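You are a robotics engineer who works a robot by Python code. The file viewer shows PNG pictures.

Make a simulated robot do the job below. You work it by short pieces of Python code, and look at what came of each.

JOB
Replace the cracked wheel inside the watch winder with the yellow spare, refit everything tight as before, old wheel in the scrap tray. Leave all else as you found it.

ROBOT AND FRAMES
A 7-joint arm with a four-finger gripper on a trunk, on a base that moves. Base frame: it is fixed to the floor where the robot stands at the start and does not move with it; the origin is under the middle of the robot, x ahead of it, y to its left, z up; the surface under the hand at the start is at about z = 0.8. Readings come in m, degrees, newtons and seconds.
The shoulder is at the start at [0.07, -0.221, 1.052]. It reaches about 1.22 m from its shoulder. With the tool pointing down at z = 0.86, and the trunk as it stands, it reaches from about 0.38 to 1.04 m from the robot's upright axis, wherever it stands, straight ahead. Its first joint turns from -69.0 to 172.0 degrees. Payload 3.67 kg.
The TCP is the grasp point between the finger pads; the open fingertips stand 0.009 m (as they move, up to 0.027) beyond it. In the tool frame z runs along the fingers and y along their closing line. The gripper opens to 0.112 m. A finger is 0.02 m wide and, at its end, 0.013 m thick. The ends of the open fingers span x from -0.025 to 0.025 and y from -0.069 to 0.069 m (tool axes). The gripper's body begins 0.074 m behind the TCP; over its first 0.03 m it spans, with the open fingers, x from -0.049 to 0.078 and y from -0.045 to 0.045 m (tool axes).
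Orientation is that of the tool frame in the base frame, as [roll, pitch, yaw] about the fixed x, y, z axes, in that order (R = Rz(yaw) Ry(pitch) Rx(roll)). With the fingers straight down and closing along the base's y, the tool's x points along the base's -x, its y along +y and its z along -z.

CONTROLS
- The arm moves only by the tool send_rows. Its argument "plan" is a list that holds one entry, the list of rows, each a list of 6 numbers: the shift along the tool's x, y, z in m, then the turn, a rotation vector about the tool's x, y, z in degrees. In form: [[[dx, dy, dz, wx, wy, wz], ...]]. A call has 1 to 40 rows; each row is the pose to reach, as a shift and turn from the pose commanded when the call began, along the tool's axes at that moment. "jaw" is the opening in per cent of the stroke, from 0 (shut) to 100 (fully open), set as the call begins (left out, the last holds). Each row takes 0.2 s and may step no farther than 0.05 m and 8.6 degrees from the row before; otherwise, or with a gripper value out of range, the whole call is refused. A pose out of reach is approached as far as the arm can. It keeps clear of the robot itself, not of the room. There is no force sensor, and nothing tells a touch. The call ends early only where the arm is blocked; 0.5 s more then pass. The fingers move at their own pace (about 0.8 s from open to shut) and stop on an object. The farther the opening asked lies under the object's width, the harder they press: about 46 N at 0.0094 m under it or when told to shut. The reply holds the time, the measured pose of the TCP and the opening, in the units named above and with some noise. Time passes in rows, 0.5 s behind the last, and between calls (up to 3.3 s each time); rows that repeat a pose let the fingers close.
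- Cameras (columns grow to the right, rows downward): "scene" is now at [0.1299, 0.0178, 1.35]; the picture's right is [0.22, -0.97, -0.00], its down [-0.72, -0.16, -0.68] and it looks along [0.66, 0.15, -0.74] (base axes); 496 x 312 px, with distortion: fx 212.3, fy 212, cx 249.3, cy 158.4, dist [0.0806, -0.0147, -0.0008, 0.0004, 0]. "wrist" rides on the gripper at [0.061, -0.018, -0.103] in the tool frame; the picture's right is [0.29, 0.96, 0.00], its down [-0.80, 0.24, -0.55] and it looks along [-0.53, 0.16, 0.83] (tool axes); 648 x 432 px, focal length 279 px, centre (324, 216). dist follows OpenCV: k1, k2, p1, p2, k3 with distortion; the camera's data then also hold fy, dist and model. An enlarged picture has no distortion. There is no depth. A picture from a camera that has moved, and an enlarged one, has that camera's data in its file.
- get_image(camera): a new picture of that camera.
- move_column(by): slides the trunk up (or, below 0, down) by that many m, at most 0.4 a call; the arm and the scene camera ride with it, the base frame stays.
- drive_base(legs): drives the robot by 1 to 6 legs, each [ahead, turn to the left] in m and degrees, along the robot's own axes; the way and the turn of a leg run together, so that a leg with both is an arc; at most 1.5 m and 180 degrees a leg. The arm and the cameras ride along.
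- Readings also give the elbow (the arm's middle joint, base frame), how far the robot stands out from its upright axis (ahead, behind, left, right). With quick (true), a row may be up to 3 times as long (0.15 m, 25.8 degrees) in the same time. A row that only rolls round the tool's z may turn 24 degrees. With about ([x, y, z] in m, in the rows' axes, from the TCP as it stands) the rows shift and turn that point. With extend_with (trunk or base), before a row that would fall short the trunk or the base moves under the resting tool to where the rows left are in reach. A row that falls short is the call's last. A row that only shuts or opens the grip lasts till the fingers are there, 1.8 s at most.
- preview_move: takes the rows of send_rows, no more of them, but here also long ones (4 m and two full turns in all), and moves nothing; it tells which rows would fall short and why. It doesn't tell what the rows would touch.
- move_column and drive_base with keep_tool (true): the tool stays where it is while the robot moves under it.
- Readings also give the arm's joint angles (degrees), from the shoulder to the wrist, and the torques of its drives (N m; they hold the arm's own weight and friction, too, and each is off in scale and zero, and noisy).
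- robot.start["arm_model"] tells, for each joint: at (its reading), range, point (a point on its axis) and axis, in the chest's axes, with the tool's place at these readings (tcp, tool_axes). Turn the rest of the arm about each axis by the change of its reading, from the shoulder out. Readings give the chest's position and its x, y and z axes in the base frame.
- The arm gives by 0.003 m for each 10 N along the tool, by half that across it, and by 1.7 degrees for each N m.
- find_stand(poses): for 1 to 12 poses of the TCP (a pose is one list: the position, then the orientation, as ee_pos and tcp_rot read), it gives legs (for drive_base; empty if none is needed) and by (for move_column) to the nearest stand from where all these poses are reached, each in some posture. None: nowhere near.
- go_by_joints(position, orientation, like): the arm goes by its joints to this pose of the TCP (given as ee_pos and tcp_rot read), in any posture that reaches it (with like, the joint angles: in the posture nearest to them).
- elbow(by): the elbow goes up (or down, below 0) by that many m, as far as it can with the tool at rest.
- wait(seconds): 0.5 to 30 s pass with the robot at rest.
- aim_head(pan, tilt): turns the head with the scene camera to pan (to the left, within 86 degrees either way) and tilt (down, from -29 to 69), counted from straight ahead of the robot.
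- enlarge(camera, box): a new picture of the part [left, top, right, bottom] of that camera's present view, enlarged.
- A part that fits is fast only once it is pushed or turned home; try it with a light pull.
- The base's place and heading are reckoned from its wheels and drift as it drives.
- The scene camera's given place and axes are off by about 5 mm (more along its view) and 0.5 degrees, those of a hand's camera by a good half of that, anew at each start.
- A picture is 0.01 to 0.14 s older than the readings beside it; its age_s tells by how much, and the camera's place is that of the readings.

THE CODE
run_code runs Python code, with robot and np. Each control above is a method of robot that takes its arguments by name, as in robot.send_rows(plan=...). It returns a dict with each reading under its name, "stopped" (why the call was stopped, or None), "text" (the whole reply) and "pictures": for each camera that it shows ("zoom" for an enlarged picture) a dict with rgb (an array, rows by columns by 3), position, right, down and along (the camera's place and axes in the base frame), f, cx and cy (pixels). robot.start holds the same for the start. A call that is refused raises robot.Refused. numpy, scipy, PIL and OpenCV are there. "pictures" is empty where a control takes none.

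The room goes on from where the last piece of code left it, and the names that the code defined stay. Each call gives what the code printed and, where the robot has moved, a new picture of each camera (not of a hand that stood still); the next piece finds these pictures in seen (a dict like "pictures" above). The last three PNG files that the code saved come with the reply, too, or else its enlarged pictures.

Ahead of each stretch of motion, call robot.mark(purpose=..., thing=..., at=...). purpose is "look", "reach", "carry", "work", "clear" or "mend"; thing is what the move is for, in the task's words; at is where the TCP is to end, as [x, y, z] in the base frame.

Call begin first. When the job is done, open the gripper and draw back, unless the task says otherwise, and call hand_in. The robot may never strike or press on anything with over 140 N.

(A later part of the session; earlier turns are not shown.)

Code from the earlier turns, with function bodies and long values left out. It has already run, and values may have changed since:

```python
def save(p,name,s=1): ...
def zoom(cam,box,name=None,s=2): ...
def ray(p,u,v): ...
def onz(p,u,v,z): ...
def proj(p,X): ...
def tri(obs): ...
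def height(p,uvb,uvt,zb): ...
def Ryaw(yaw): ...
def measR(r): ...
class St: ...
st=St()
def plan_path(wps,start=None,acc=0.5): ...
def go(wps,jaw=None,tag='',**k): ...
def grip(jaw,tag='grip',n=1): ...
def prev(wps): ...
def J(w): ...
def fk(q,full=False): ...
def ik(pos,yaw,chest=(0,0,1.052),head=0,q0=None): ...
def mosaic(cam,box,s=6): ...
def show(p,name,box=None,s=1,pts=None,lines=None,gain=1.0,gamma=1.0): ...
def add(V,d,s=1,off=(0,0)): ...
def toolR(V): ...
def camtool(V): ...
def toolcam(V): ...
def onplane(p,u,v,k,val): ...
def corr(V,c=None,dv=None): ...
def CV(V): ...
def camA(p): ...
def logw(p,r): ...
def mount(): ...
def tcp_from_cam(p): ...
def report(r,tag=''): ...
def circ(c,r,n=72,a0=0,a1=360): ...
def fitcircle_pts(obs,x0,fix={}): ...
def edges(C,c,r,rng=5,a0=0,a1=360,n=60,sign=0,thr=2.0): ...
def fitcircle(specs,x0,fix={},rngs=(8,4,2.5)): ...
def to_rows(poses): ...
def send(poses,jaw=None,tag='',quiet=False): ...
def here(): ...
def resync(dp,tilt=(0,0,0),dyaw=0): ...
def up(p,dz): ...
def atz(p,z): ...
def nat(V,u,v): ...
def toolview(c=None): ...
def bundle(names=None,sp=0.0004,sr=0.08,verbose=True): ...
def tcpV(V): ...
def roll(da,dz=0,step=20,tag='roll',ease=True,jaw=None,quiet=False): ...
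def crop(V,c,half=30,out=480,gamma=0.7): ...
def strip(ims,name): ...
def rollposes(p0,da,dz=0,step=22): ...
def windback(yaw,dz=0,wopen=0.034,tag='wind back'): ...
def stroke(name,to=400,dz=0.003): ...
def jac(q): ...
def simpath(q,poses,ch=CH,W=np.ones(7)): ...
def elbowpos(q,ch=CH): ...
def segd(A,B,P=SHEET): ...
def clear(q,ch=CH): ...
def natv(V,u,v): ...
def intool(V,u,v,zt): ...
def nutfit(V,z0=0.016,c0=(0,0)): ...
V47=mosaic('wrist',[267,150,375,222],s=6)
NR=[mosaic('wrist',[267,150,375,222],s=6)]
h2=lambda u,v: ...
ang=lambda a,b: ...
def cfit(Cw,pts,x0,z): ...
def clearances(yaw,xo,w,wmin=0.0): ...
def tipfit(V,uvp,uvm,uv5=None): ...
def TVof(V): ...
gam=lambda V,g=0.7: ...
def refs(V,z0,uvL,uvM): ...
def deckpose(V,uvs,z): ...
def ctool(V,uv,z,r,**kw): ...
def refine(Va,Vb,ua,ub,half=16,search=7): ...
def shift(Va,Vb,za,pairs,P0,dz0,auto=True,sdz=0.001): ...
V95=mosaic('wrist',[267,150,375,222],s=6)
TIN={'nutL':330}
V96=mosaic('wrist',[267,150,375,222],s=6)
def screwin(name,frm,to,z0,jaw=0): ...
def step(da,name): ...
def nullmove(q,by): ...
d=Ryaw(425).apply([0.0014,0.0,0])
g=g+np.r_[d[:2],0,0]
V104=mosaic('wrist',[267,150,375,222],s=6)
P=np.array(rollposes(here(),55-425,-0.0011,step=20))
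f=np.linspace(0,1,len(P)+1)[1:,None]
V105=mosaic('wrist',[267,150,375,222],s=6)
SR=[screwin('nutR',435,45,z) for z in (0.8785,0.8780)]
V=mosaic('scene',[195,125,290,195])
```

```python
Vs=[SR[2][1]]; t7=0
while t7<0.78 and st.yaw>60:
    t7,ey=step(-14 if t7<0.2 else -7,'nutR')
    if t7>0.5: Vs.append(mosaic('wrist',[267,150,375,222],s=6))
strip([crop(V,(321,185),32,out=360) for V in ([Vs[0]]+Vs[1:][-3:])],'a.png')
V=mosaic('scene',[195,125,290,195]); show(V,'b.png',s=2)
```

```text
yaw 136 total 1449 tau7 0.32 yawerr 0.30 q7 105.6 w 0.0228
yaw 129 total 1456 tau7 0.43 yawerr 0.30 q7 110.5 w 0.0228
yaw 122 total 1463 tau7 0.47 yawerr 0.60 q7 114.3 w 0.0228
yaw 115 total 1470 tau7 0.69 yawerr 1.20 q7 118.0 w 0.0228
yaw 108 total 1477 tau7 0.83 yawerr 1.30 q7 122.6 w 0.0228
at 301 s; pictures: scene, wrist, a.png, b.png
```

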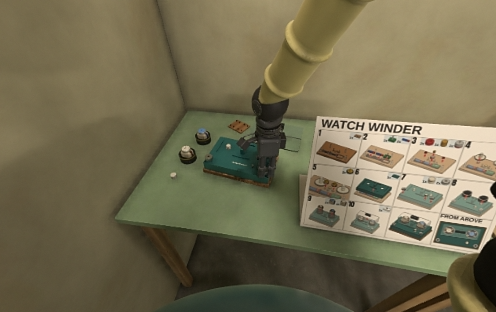

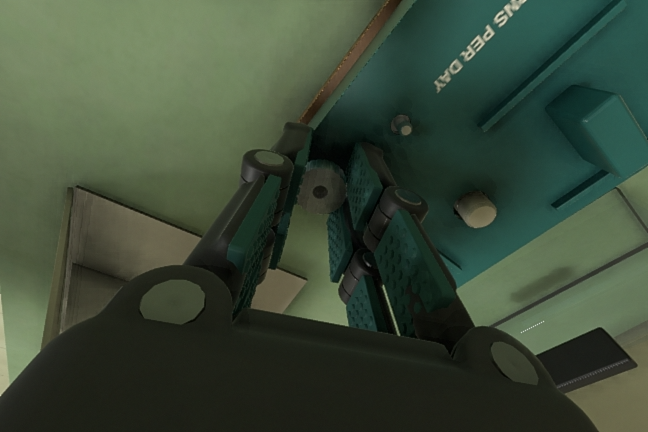

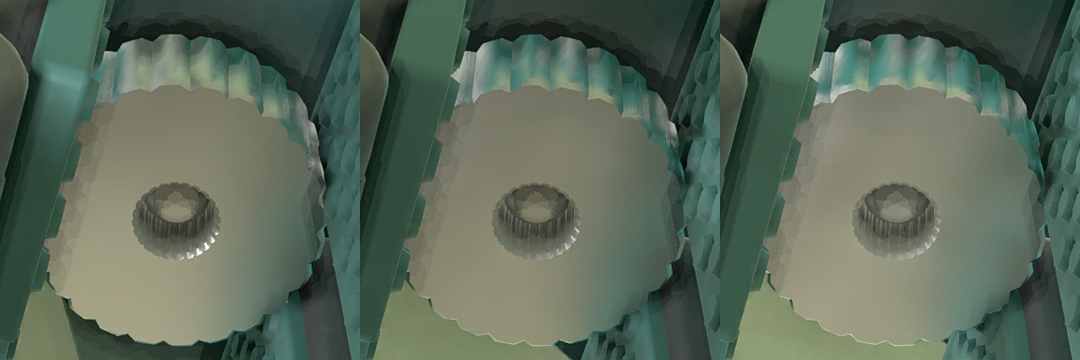

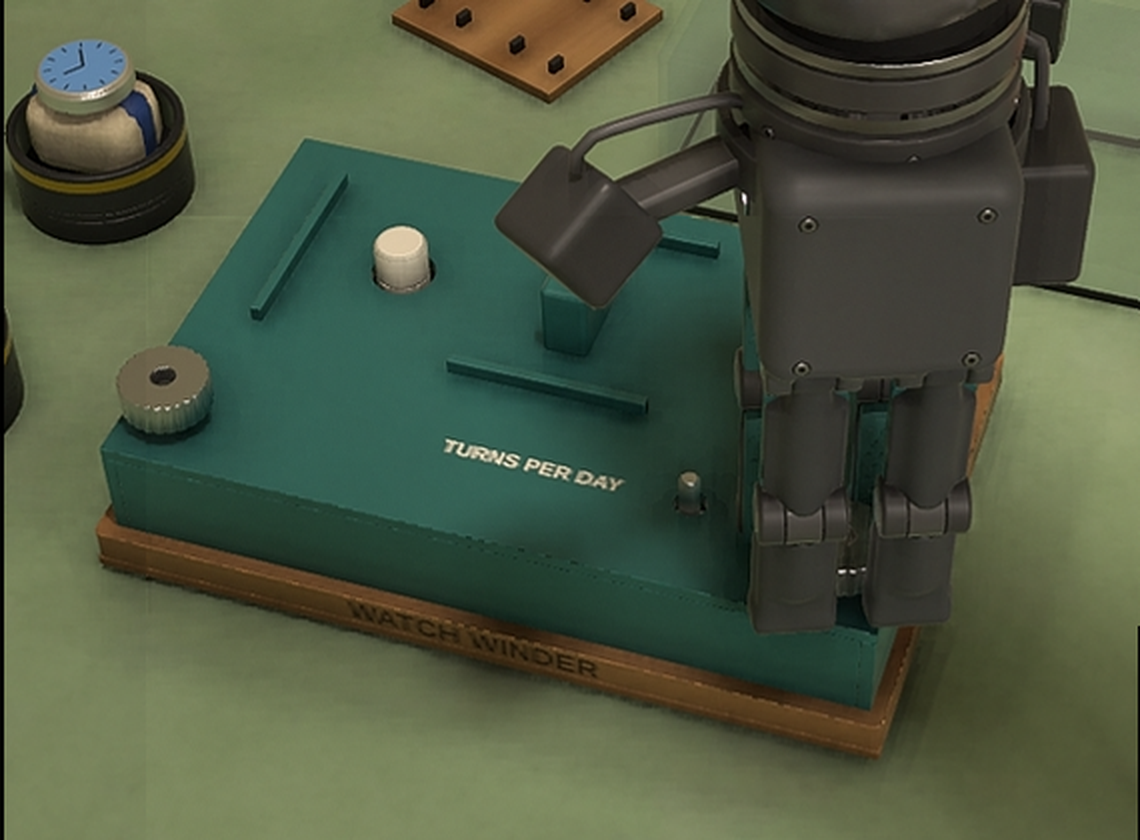

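```python
q0=st.last['joint angles']
wps=[(0.6551,0.130,0.915,108,0.12,0.015),(0.600,0.40,0.915,262,0.25,0.03),(0.595,0.43,0.852,267,0.12)]
ps=plan_path(wps); Q=simpath(q0,ps)
for p,q in zip(ps,Q): print(p.round(3),q.round(0),clear(q).round(3))
```

```text
[  0.655   0.13    0.891 108.   ] [155.   2.  17. 126. -18. -31. 123.] [0.33  0.302 0.078 0.056 0.158 1.507]
[  0.654   0.135   0.912 110.685] [156.   3.  18. 126. -18. -34. 122.] [0.33  0.317 0.092 0.061 0.164 1.514]
[  0.651   0.148   0.915 118.414] [156.   4.  20. 125. -21. -35. 117.] [0.33  0.315 0.105 0.075 0.174 1.511]
[  0.649   0.162   0.915 126.318] [155.   5.  23. 124. -23. -36. 113.] [0.33  0.31  0.118 0.089 0.183 1.506]
[  0.646   0.176   0.915 134.222] [153.   5.  25. 123. -26. -37. 109.] [0.33  0.305 0.13  0.103 0.19  1.501]
[  0.643   0.19    0.915 142.126] [152.   6.  27. 122. -28. -38. 104.] [0.33  0.299 0.142 0.117 0.197 1.496]
[  0.64    0.204   0.915 150.03 ] [151.   6.  29. 121. -30. -39. 100.] [0.33  0.293 0.153 0.131 0.203 1.489]
[  0.637   0.218   0.915 157.934] [149.   7.  31. 120. -33. -40.  95.] [0.323 0.286 0.163 0.145 0.208 1.483]
[  0.634   0.231   0.915 165.838] [148.   7.  34. 119. -35. -42.  90.] [0.316 0.28  0.172 0.159 0.212 1.475]
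[  0.632   0.245   0.915 173.742] [146.   7.  36. 118. -37. -43.  85.] [0.309 0.273 0.181 0.173 0.216 1.468]
[  0.629   0.259   0.915 181.645] [145.   8.  38. 117. -39. -44.  79.] [0.302 0.266 0.188 0.187 0.219 1.459]
[  0.626   0.273   0.915 189.549] [143.   8.  40. 116. -41. -46.  74.] [0.294 0.259 0.195 0.201 0.223 1.45 ]
[  0.623   0.287   0.915 197.453] [142.   8.  42. 115. -43. -47.  68.] [0.285 0.252 0.2   0.215 0.226 1.441]
[  0.62    0.301   0.915 205.357] [140.   8.  44. 114. -44. -49.  62.] [0.277 0.245 0.205 0.23  0.23  1.432]
[  0.617   0.315   0.915 213.261] [138.   8.  47. 112. -46. -51.  56.] [0.268 0.238 0.209 0.244 0.235 1.422]
[  0.615   0.328   0.915 221.165] [137.   8.  49. 111. -47. -52.  50.] [0.259 0.231 0.212 0.258 0.241 1.412]
[  0.612   0.342   0.915 229.069] [135.   8.  51. 110. -49. -54.  44.] [0.249 0.225 0.214 0.272 0.247 1.401]
[  0.609   0.356   0.915 236.973] [133.   7.  52. 108. -50. -55.  38.] [0.24  0.219 0.215 0.286 0.255 1.391]
[  0.606   0.37    0.915 244.877] [132.   7.  54. 107. -51. -57.  31.] [0.231 0.214 0.215 0.3   0.265 1.38 ]
[  0.603   0.384   0.913 252.781] [130.   6.  56. 105. -53. -58.  24.] [0.221 0.209 0.215 0.315 0.276 1.369]
[  0.6     0.401   0.904 260.502] [128.   5.  57. 104. -54. -59.  18.] [0.209 0.202 0.211 0.331 0.291 1.354]
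[  0.598   0.415   0.884 264.475] [126.   3.  57. 102. -56. -58.  15.] [0.196 0.192 0.203 0.345 0.305 1.339]
[  0.596   0.425   0.863 266.161] [124.   2.  57. 101. -57. -57.  14.] [0.186 0.183 0.196 0.356 0.315 1.326]
[  0.595   0.43    0.852 267.   ] [123.   1.  57. 101. -57. -57.  14.] [0.18  0.179 0.193 0.361 0.32  1.319]
at 301 s; pictures: none, as the robot has not moved
```

```python
robot.mark(purpose='clear',thing='right deck nut',at=[0.6551,0.130,0.915])
grip(J(0.042),'release nutR')
robot.mark(purpose='reach',thing='knob',at=[0.595,0.43,0.8292])
go([(0.6551,0.130,0.915,108,0.10,0.012),(0.600,0.40,0.915,262,0.25,0.03),(0.595,0.43,0.852,267,0.12)],tag='above knob')
V=mosaic('wrist',[170,0,480,280],4); VK=V; print(V['id'])
C=CV(V)
show(V,'a.png',lines=[proj(C,circ((0.595,0.43,0.8138),0.0095))],gamma=0.8)
VS=mosaic('scene',[130,60,400,220],4); show(VS,'b.png',gamma=0.8); print(VS['id'])
```

```text
release nutR t=302.0 cmd=[0.6551 0.13   0.877 ] yaw=108.0 err=[ 2.   0.3 -1.2] [ 0.1  0.1 -0.3] camerr=[-0.5 -0.8 -0.1] [ 0.13  0.2  -0.23] w=0.0419 stop=None
   q=[153.2, 1.7, 16.4, 126.5, -17.9, -29.3, 123.4] tau=[39.13, 1.38, 3.96, -14.56, 0.03, 0.24, 0.03]
above knob t=307.5 cmd=[0.595 0.43  0.852] yaw=267.0 err=[ 1.7  0.6 -0.9] [ 0.   0.1 -0.2] camerr=[ 1.8 -2.4 -0.9] [ 0.02  0.15 -0.19] w=0.0419 stop=None
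   q=[123.1, 1.1, 56.3, 100.6, -57.1, -56.7, 13.7] tau=[54.42, 9.55, 15.19, -13.63, 0.08, 0.14, 0.02]
144
145
at 307 s; pictures: scene, wrist, a.png, b.png
```

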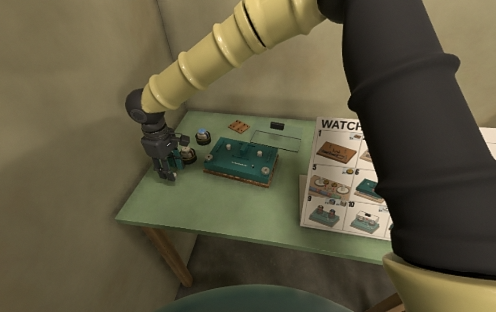

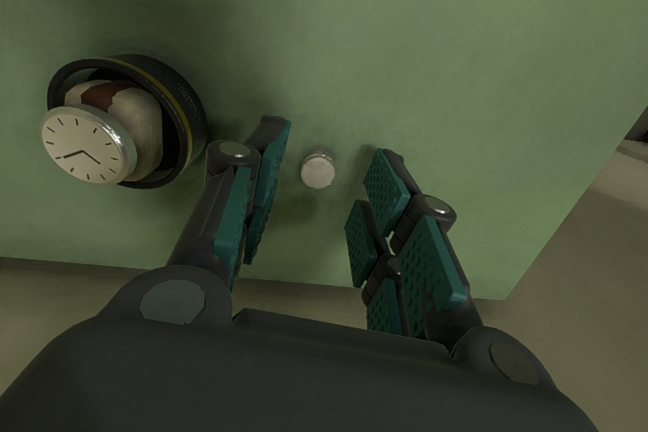

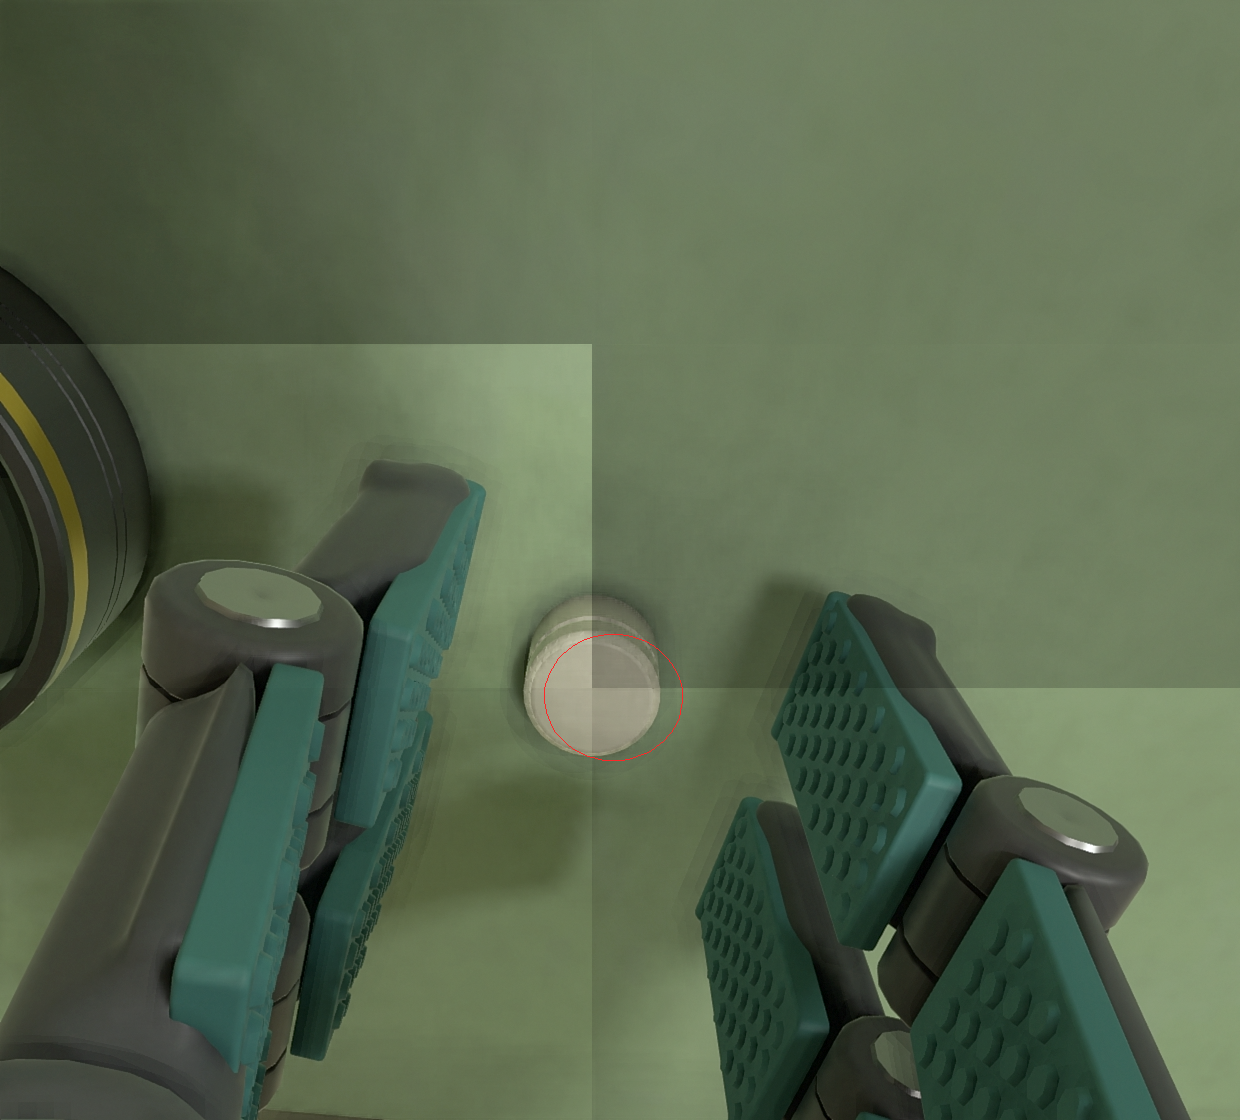

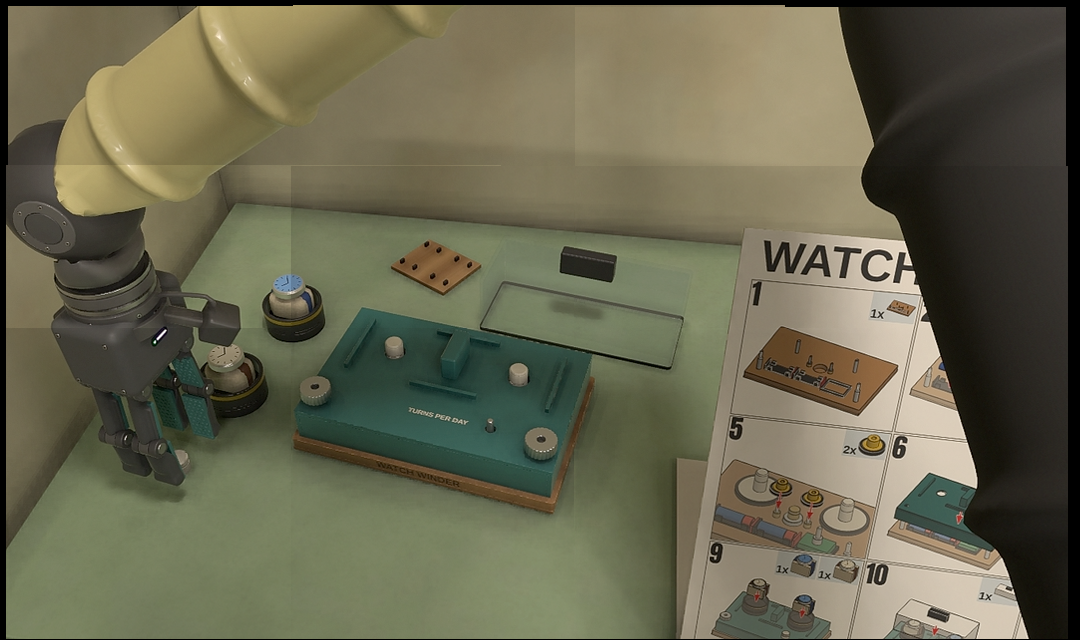

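```python
C=CV(VK)
print(onz(C,592,693,0.8138))
zt=0.8515-0.8138
for z in (zt-0.001,zt,zt+0.001): print(z,intool(VK,592,693,z)*1000, np.linalg.norm(intool(VK,525,693,z)-intool(VK,660,693,z)))
for e in st.log:
    if 'knob' in e[0].lower(): print(e[0],e[1].round(4),e[2],e[3]['ee_pos'],e[3]['gripper_width'],e[3]['joint torques'])
show(st.views[22],'a.png',gamma=0.8); show(st.views[23],'b.png',gamma=0.8)
print(st.views[22]['cmd'],st.views[23]['cmd'])
```

```text
[0.5981 0.4297 0.8138]
0.036700000000000066 [-1.8927 -1.3062 36.7   ] 0.01843436766142662
0.03770000000000007 [-2.3451 -1.1971 37.7   ] 0.018566421385383475
0.03870000000000007 [-2.7974 -1.0879 38.7   ] 0.018698475109340335
over knob [0.6675 0.1762 0.897 ] 267.0 [0.6693, 0.1773, 0.8974] 0.0309 [41.34, 2.39, 5.07, -15.65, -0.03, 0.31, 0.06]
knob down [0.6678 0.1748 0.8765] 267.0 [0.6686, 0.1764, 0.878] 0.0309 [43.15, 2.82, 4.98, -14.94, -0.13, 0.31, 0.08]
knob grip [0.6678 0.1748 0.8765] 267.0 [0.6687, 0.1766, 0.878] 0.0153 [41.61, 3.93, 4.77, -14.78, -0.04, -0.02, -0.05]
knob pull [0.6678 0.1748 0.8965] 267.0 [0.6689, 0.1752, 0.8982] 0.0153 [40.31, 2.48, 5.75, -16.1, -0.04, 0.31, 0.04]
knob set [0.595  0.43   0.8292] 267.0 [0.5961, 0.4315, 0.8292] 0.0153 [47.31, 21.17, 5.85, -16.49, -0.1, 0.32, 0.02]
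knob release [0.595  0.43   0.8292] 267.0 [0.5964, 0.431, 0.8288] 0.0381 [47.54, 21.87, 5.93, -17.05, -0.04, 0.2, -0.04]
above knob [0.595 0.43  0.852] 267.0 [0.5967, 0.4306, 0.8511] 0.0419 [54.42, 9.55, 15.19, -13.63, 0.08, 0.14, 0.02]
[  0.6678   0.1748   0.8765 267.    ] [  0.6678   0.1748   0.8965 267.    ]
at 307 s; pictures: a.png, b.png
```

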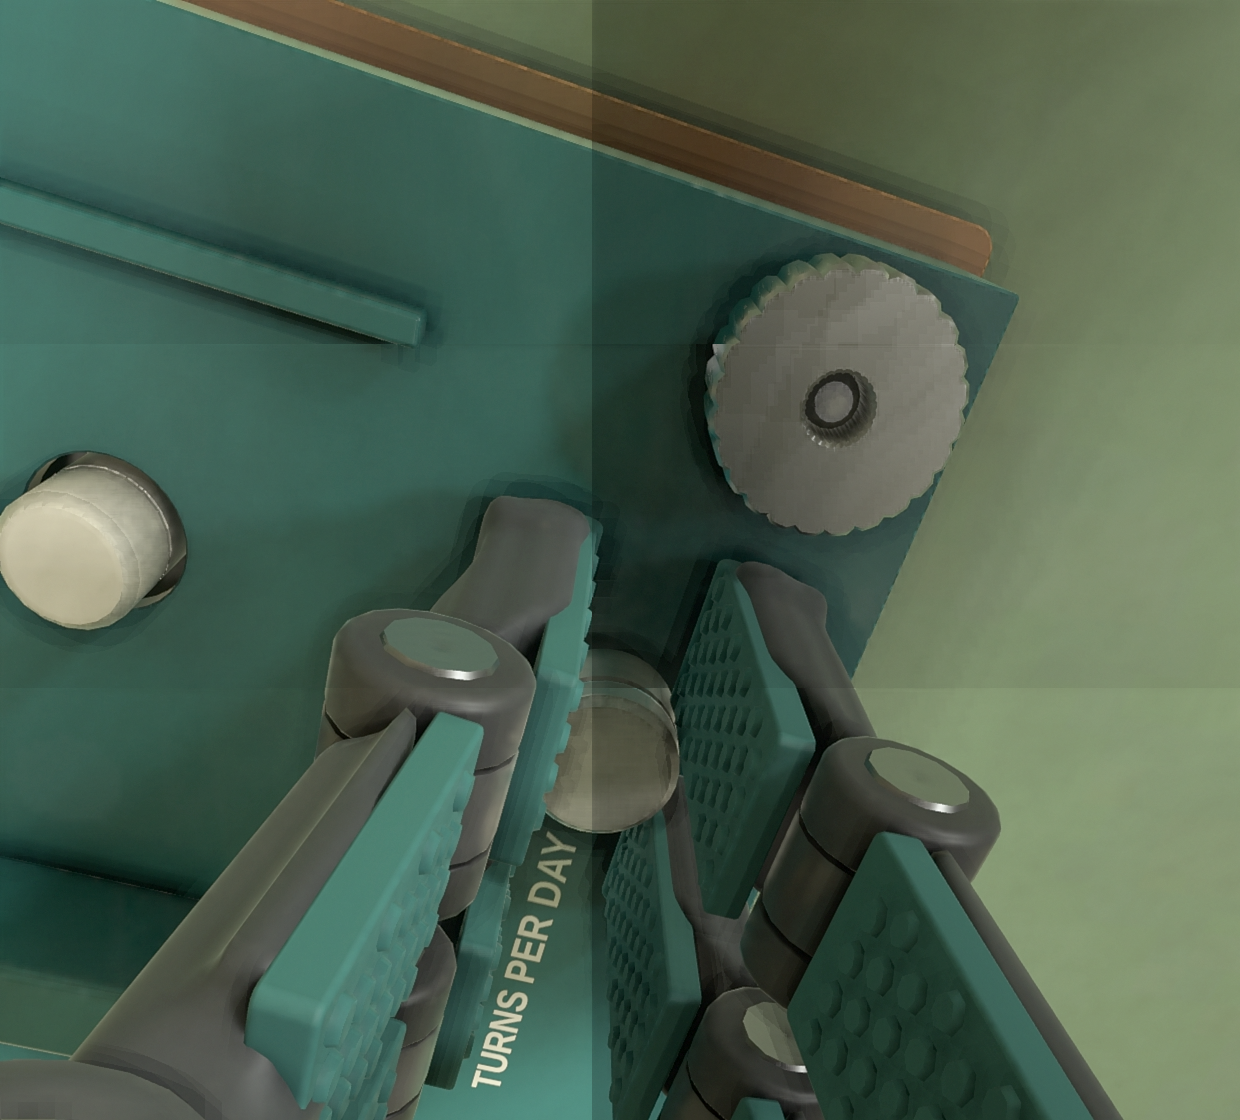

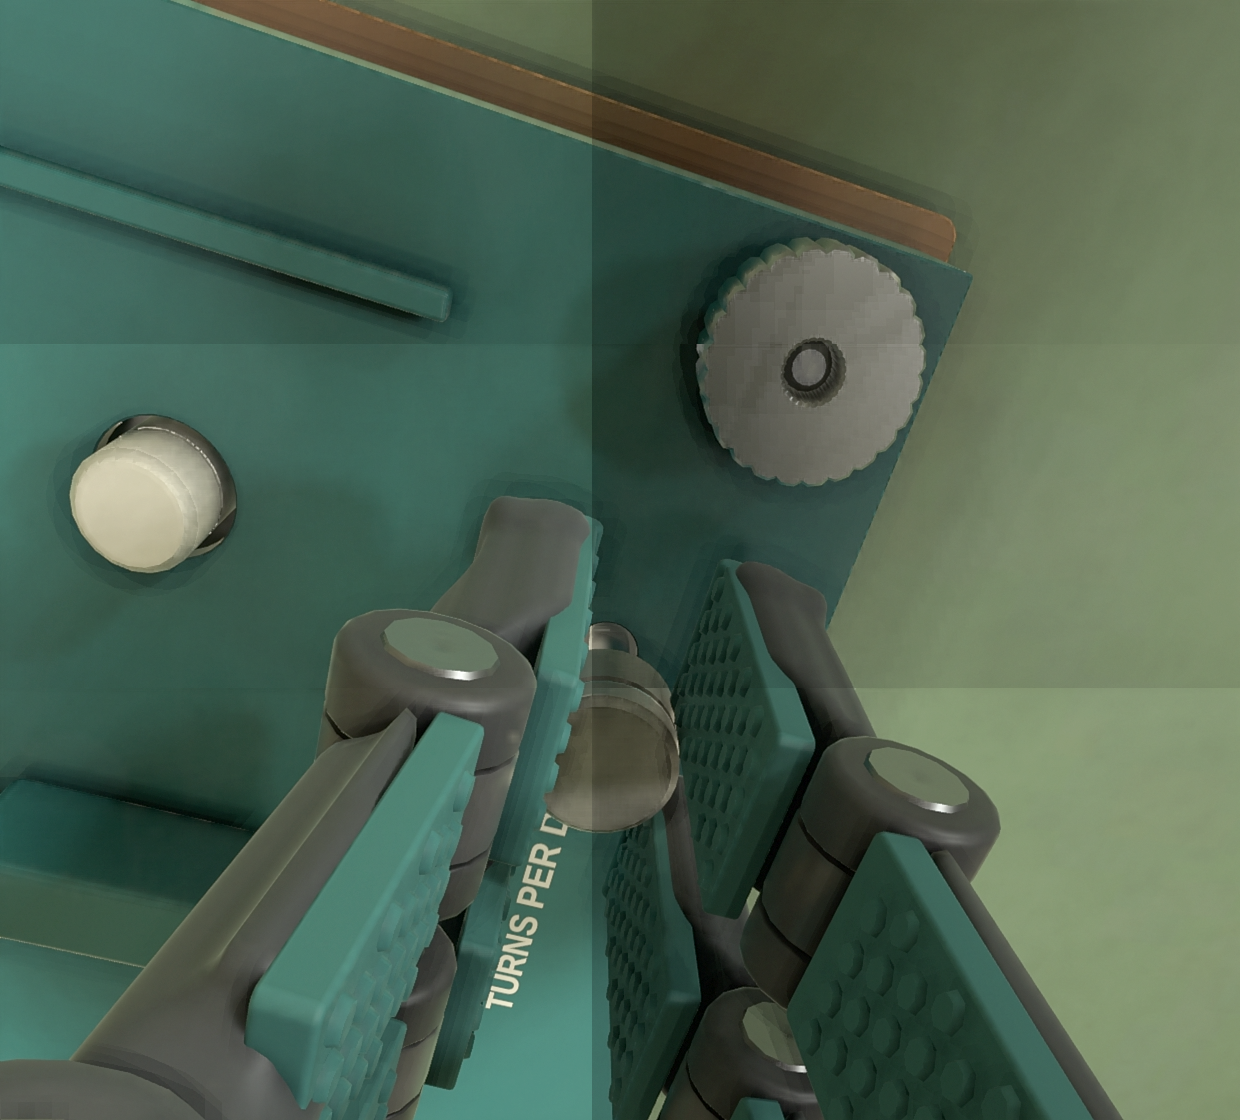

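```python
go([(0.5968,0.4308,0.8295,267,0.06)],jaw=J(0.032),tag='knob down2')
V=mosaic('wrist',[170,0,480,280],4); VK2=V; print(V['id'])
T=TVof(V)
show(V,'a.png',box=(400,450,850,950),s=2,lines=[proj(T,circ((-0.0008,0.0004,0.0154),0.0093))],gamma=0.8)
```

```text
knob down2 t=308.4 cmd=[0.5968 0.4308 0.8295] yaw=267.0 err=[ 1.4 -0.5 -1.1] [ 0.   0.2 -0.2] camerr=[ 1.1 -0.3 -2.2] [-0.01  0.24 -0.1 ] w=0.0317 stop=None
   q=[121.9, 0.2, 54.8, 100.5, -58.0, -54.9, 14.0] tau=[55.78, 9.81, 14.47, -12.7, -0.05, 0.3, -0.04]
146
at 308 s; pictures: scene, wrist, a.png
```

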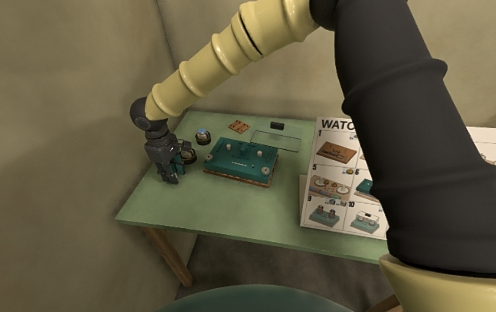

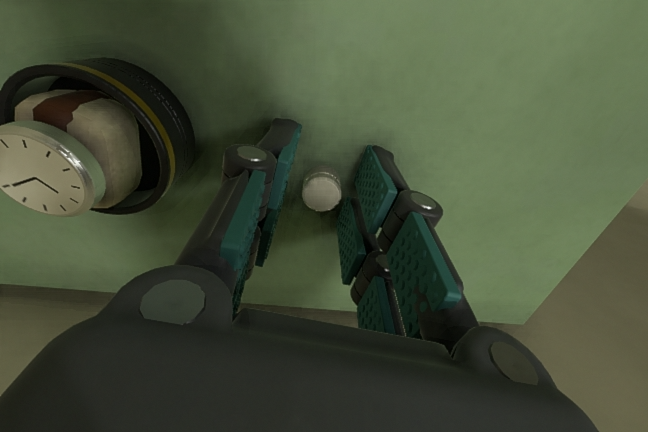

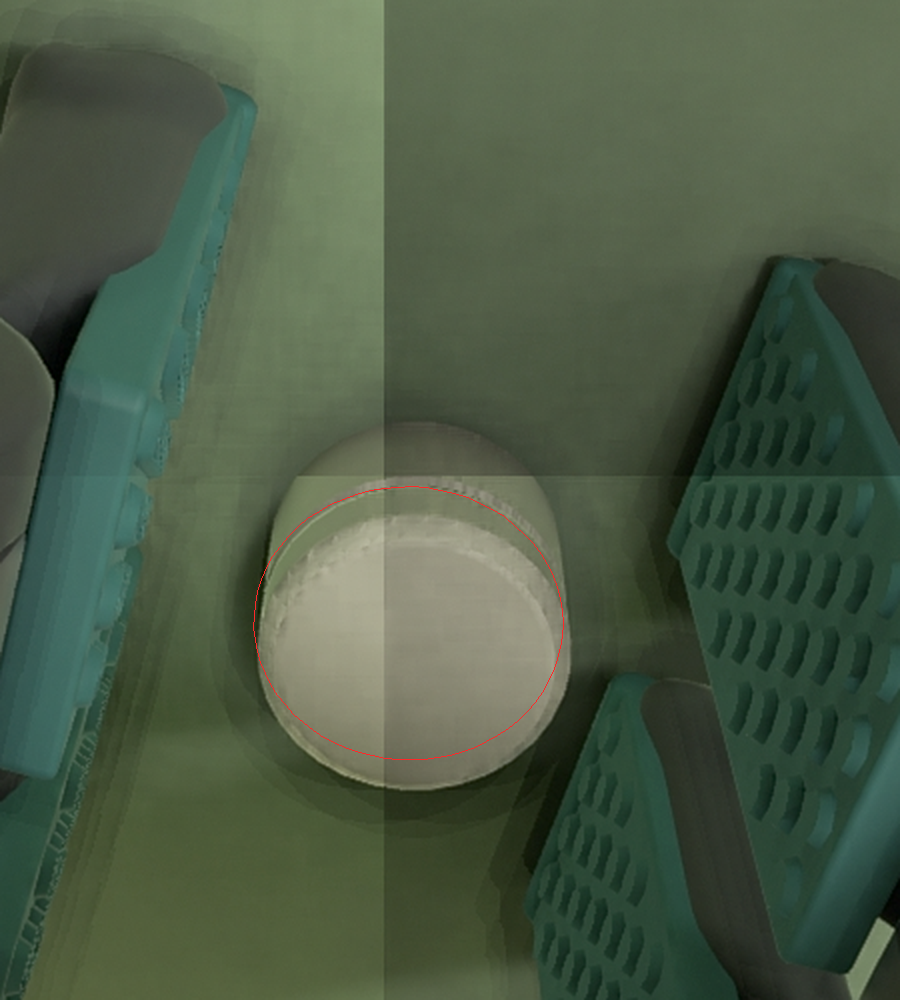

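```python
send([[0.5968,0.4315,0.8302,267]],None,'nudge',quiet=True) if False else None
send([[0.5968,0.4315,0.8302,267]]*3,0,'knob grip2')
V=mosaic('wrist',[170,0,480,280],4); VK3=V; print(V['id'])
strip([crop(st.views[22],(322,186),30),crop(V,(322,186),30)],'a.png')
```

```text
knob grip2 t=309.4 cmd=[0.5968 0.4315 0.8302] yaw=267.0 err=[ 0.9 -0.5 -1.1] [ 0.   0.2 -0.2] camerr=[-0.1 -1.1 -0.1] [ 0.09  0.17 -0.05] w=0.0164 stop=None
   q=[122.0, 0.2, 54.9, 100.4, -57.9, -54.9, 14.0] tau=[55.37, 9.43, 14.87, -13.22, 0.06, 0.2, 0.06]
147
at 309 s; pictures: scene, wrist, a.png
```

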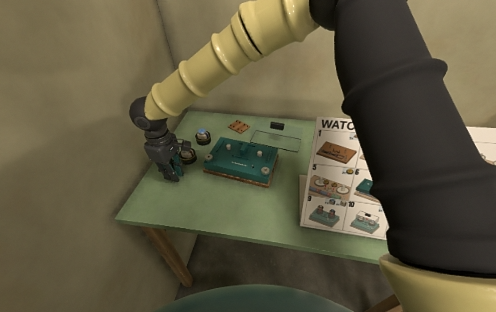

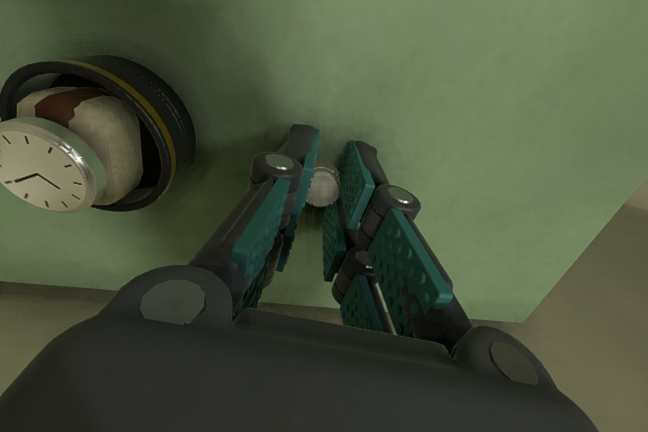

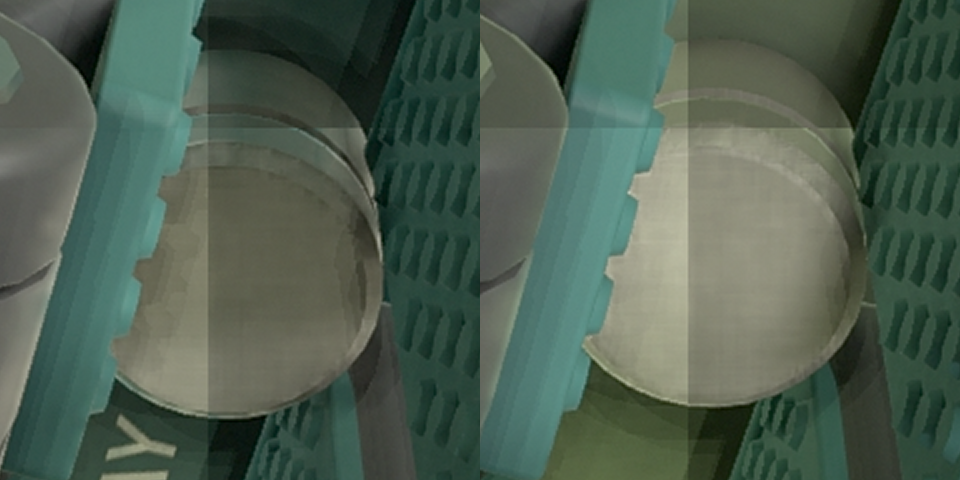

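```python
robot.mark(purpose='carry',thing='knob onto its shaft',at=[0.6688,0.1738,0.8775])
go([(0.5968,0.4315,0.915,267,0.12,0.03),(0.6685,0.1735,0.915,267,0.25,0.012),(0.6685,0.1735,0.8975,267,0.06)],tag='knob over shaft')
V=mosaic('wrist',[170,0,480,280],4); VK4=V; print(V['id'])
show(V,'b.png',gamma=0.8)
strip([crop(st.views[23],(322,180),34),crop(V,(322,180),34)],'a.png')
```

```text
knob over shaft t=312.1 cmd=[0.6685 0.1735 0.8975] yaw=267.0 err=[ 0.4  0.5 -0.7] [ 0.   0.2 -0.2] camerr=[-1.2 -2.3 -2.5] [ 0.05  0.2  -0.05] w=0.0164 stop=None
   q=[133.4, 28.9, 47.5, 121.4, -63.0, -58.4, 4.8] tau=[47.14, -9.42, 14.64, -12.02, -0.06, 0.31, 0.02]
148
at 312 s; pictures: scene, wrist, b.png, a.png
```

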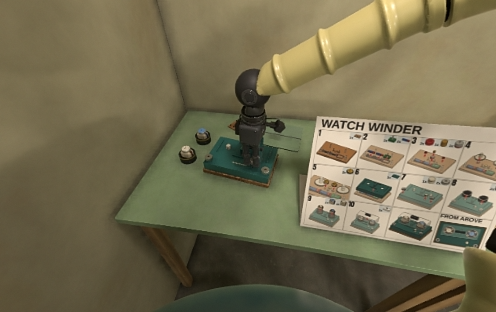

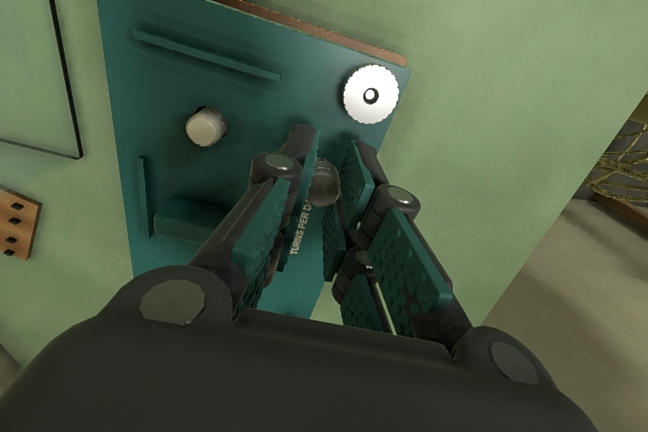

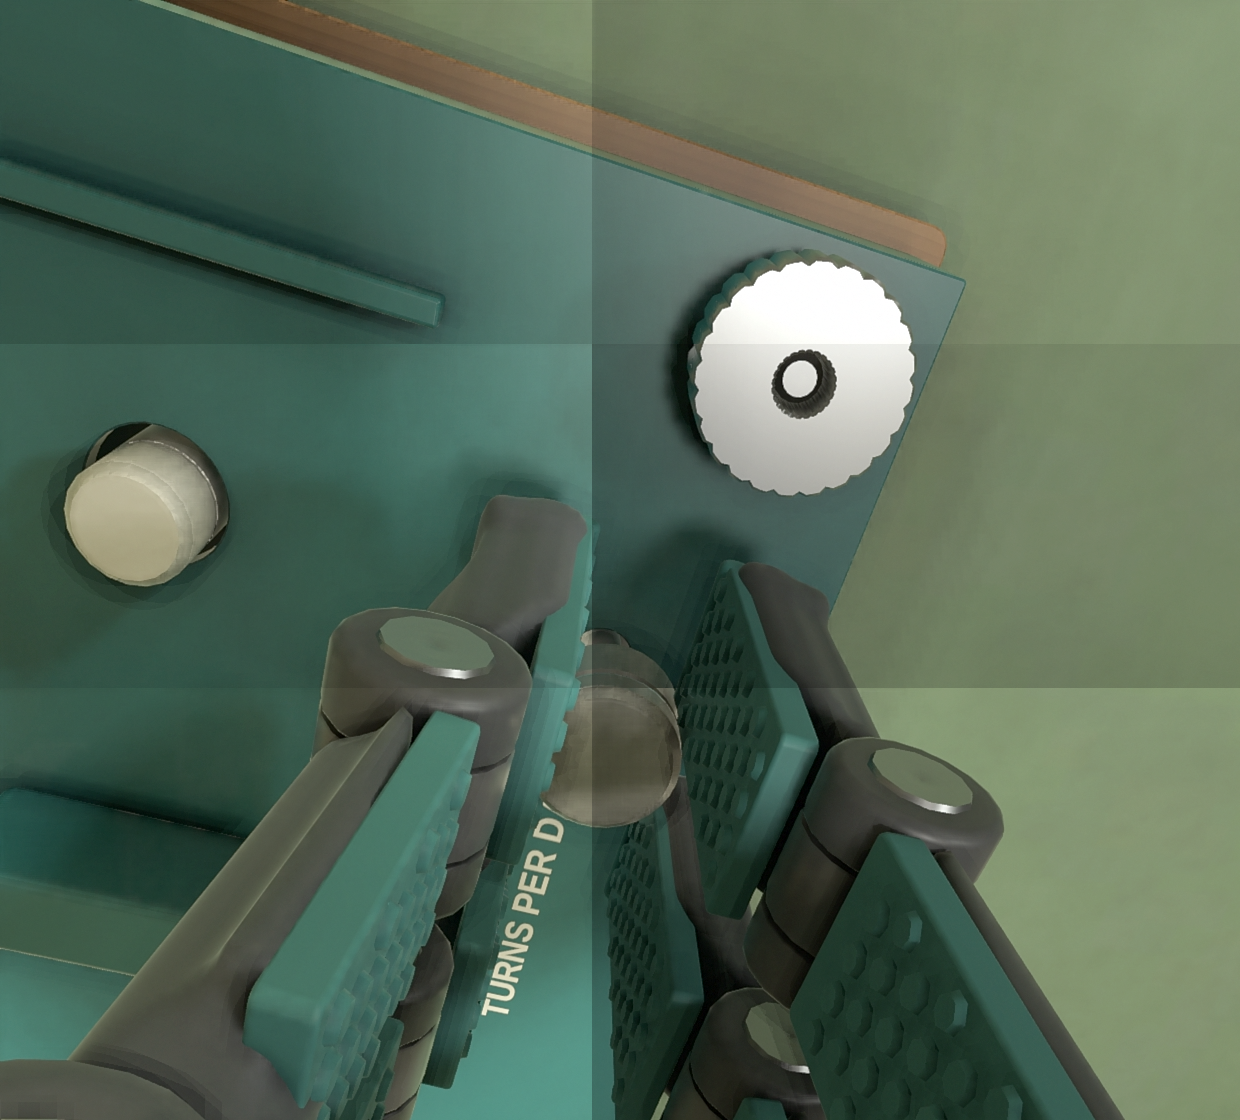

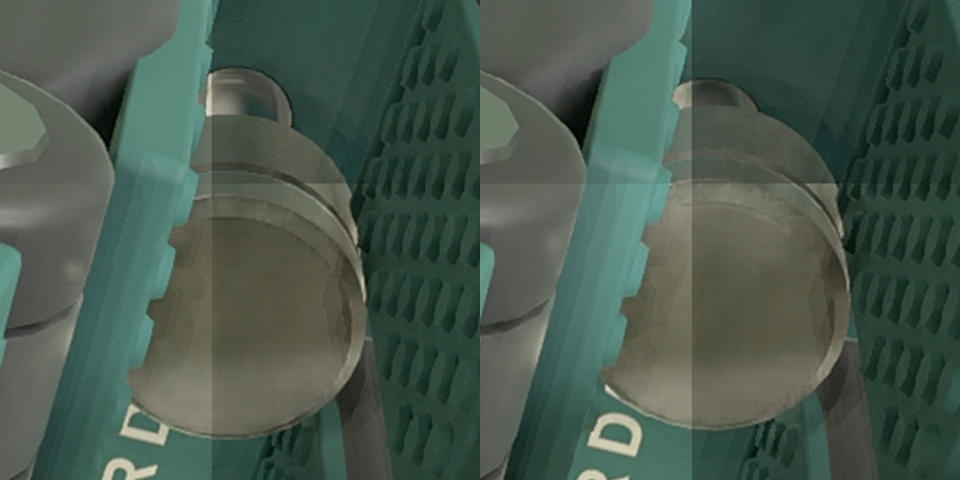

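```python
V22,V23=st.views[22],st.views[23]
P0=np.array([-0.0008,0.0004,0.0298])
pairs=[((421,318),(439,303),0.003),((1018,296),(965,282),0.0),((833,401),(800,378),0.009),((69,563),(124,529),0.0127),((490,1070),(497,1003),0.0)]
Pn=shift(V22,VK4,0.0315,pairs,P0,0.0185,auto=False,sdz=0.002); print(Pn*1000)
pairs3=[((421,318),(448,295),0.003),((1018,296),(972,272),0.0),((833,401),(809,368),0.009),((69,563),(128,510),0.0127),((490,1070),(501,994),0.0)]
Pn3=shift(V22,V23,0.0315,pairs3,P0,0.020,auto=False,sdz=0.002); print(Pn3*1000)
# direct V23->now with auto matching
pairs4=[((440,300),(431,307),0.003),((968,276),(961,286),0.0),((505,975),(500,984),0.0),((552,828),(547,836),0.0),((200,450),(193,459),0.0),((945,232),(936,243),-0.036)]
Pn4=shift(V23,VK4,Pn3[2]+0.0017,pairs4,Pn3,-0.0015,auto=True,sdz=0.002); print(Pn4*1000)
# knob circle in the tool frame
for Vx in (V22,V23,VK3,VK4):
    T=TVof(Vx)
    for fix in ({3:0.0093},{2:0.0165}):
        print(Vx['id'],fitcircle([(T,dict(a0=60,a1=230,n=50))],[-0.001,0.0004,0.0165,0.0093],fix,rngs=(8,4,3)))
```

```text
shift mm [-1.08 -0.37 17.97] rot [ 0.18  0.01 -0.31] res [-2.6  2.8  0.3  1.   1.3 -1.2  0.1 -2.8  1.4  0.1]
[-1.8787  0.0265 47.7661]
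  shift mm [ 0.24 -0.03 18.88] rot [0.09 0.   0.06] res [-3.1 -2.1  1.1  2.2  0.  -1.6  2.8  1.4 -1.   0.4]
[-0.5639  0.3659 48.6778]
  match (431, 307) [430.5 307.8] 0.91
  match (961, 286) [963.4 279. ] 0.58
  match (500, 984) [500.8 981.8] 0.98
  match (547, 836) [546.8 834.4] 0.79
  match (193, 459) [195.1 462.9] 0.97
  match (936, 243) [932.9 243.4] 0.63
  shift mm [-1.34 -0.52 -0.38] rot [ 0.02 -0.17 -0.09] res [ 2.1  3.1 -2.  -0.1 -0.2  0.4  0.1  1.1 -1.1 -2.7  1.2 -2. ]
[-1.9022 -0.1553 48.2977]
22 (array([ 0.0005, -0.0004,  0.0123,  0.0093]), 0.85, [46])
22 (array([-0.0017,  0.0002,  0.0165,  0.0096]), 0.85, [46])
23 (array([ 0.0001, -0.0002,  0.0132,  0.0093]), 1.09, [44])
23 (array([-0.0017,  0.0003,  0.0165,  0.0096]), 1.09, [44])
147 (array([ 0.0003, -0.    ,  0.0141,  0.0093]), 0.47, [47])
147 (array([-0.0009,  0.0003,  0.0165,  0.0095]), 0.47, [47])
148 (array([ 0.0007, -0.0002,  0.0133,  0.0093]), 0.74, [49])
148 (array([-0.0009,  0.0003,  0.0165,  0.0096]), 0.72, [49])
at 312 s; pictures: none, as the robot has not moved
```

```python
robot.mark(purpose='work',thing='press knob onto its shaft',at=[0.669,0.175,0.872])
go([(0.6691,0.1750,0.8900,267,0.03)],tag='knob near')
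V=mosaic('wrist',[170,0,480,280],4); VK5=V; print(V['id'])
def predpairs(Va,Vb,za,feats,d):
    out=[]
    for f in feats:
        X=intool(Va,*f[0],za-f[1])+np.array(d); out.append((f[0],tuple(proj(TVof(Vb),X[None])[0].round(0)),f[1])+tuple(f[2:]))
    return out
feats=[((431,307),0.003),((961,286),0.0),((500,982),0.0),((547,834),0.0),((195,463),0.0),((800,378),0.009)]
Pm=np.array([-0.0019,-0.00005,0.048])
pp=predpairs(VK4,V,0.0497,feats,(0.0015,0.0005,-0.0075))
print(shift(VK4,V,0.0497,pp,Pm,-0.0075,sdz=0.0015)*1000)
show(V,'a.png',gamma=0.8,pts=[p[1] for p in pp])
```

```text
knob near t=312.9 cmd=[0.6691 0.175  0.89  ] yaw=267.0 err=[ 0.3  0.6 -0.8] [ 0.   0.2 -0.2] camerr=[-0.5 -0.9 -1.7] [-0.    0.22 -0.16] w=0.0164 stop=None
   q=[132.5, 28.7, 47.6, 121.2, -63.8, -58.2, 5.4] tau=[47.59, -9.62, 14.75, -11.46, -0.08, 0.2, 0.06]
149
Traceback (most recent call last):
  File "code108", line 11, in <module>
    pp=predpairs(VK4,V,0.0497,feats,(0.0015,0.0005,-0.0075))
  File "code108", line 7, in predpairs
    X=intool(Va,*f[0],za-f[1])+np.array(d); out.append((f[0],tuple(proj(TVof(Vb),X[None])[0].round(0)),f[1])+tuple(f[2:]))
                                                             ~~~~~^^^^^^^^^^^^^^^^^^^^^^^^^^^^^^^^^^^^
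TypeError: 'numpy.float64' object is not iterable
at 313 s; pictures: scene, wrist, 1116_zoom.png, 1117_zoom.png, 1118_zoom.png
```

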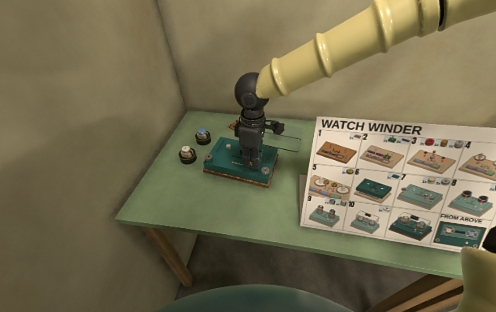

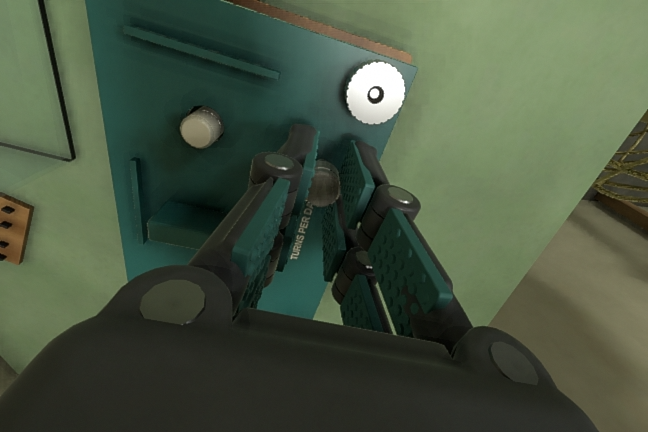

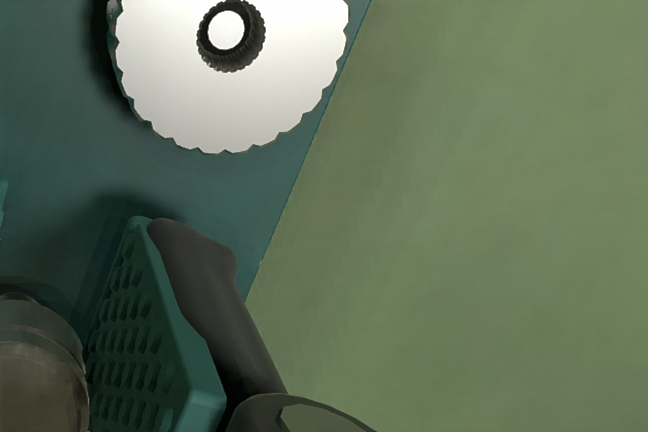

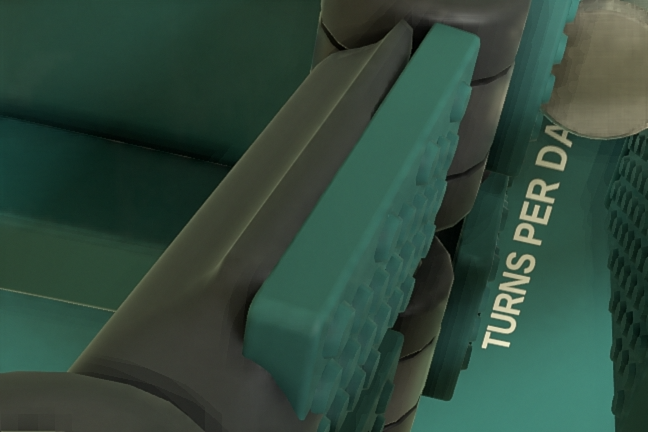

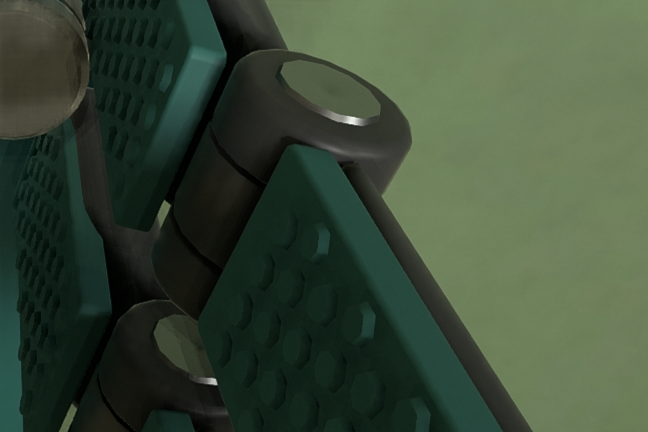

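```python
def predpairs(Va,Vb,za,feats,d):
    out=[]
    for f in feats:
        X=intool(Va,*f[0],za-f[1])+np.array(d); out.append((f[0],tuple(np.ravel(proj(TVof(Vb),X)).round(0).tolist()),f[1])+tuple(f[2:]))
    return out
V=VK5
pp=predpairs(VK4,V,0.0497,feats,(0.0015,0.0005,-0.0075))
Pk=shift(VK4,V,0.0497,pp,Pm,-0.0075,sdz=0.0015); print(Pk*1000)
show(V,'a.png',gamma=0.8,pts=[p[1] for p in pp])
```

```text
match (429.0, 304.0) [427.8 298.3] 0.97
  match (987.0, 281.0) [987.9 275.6] 0.94
  match (501.0, 1004.0) [ 500.9 1002.4] 0.96
  match (550.0, 853.0) [549.7 849.9] 0.95
  match (181.0, 468.0) [178.9 463.1] 0.98
  match (818.0, 378.0) [818.4 373. ] 0.91
  shift mm [ 2.06  0.3  -7.65] rot [ 0.04  0.   -0.03] res [-0.3 -0.2  0.2  0.  -0.2 -0.  -0.1  0.1  0.5  0.2 -0.2 -0.1]
[ 0.1596  0.2514 40.3464]
at 313 s; pictures: a.png
```

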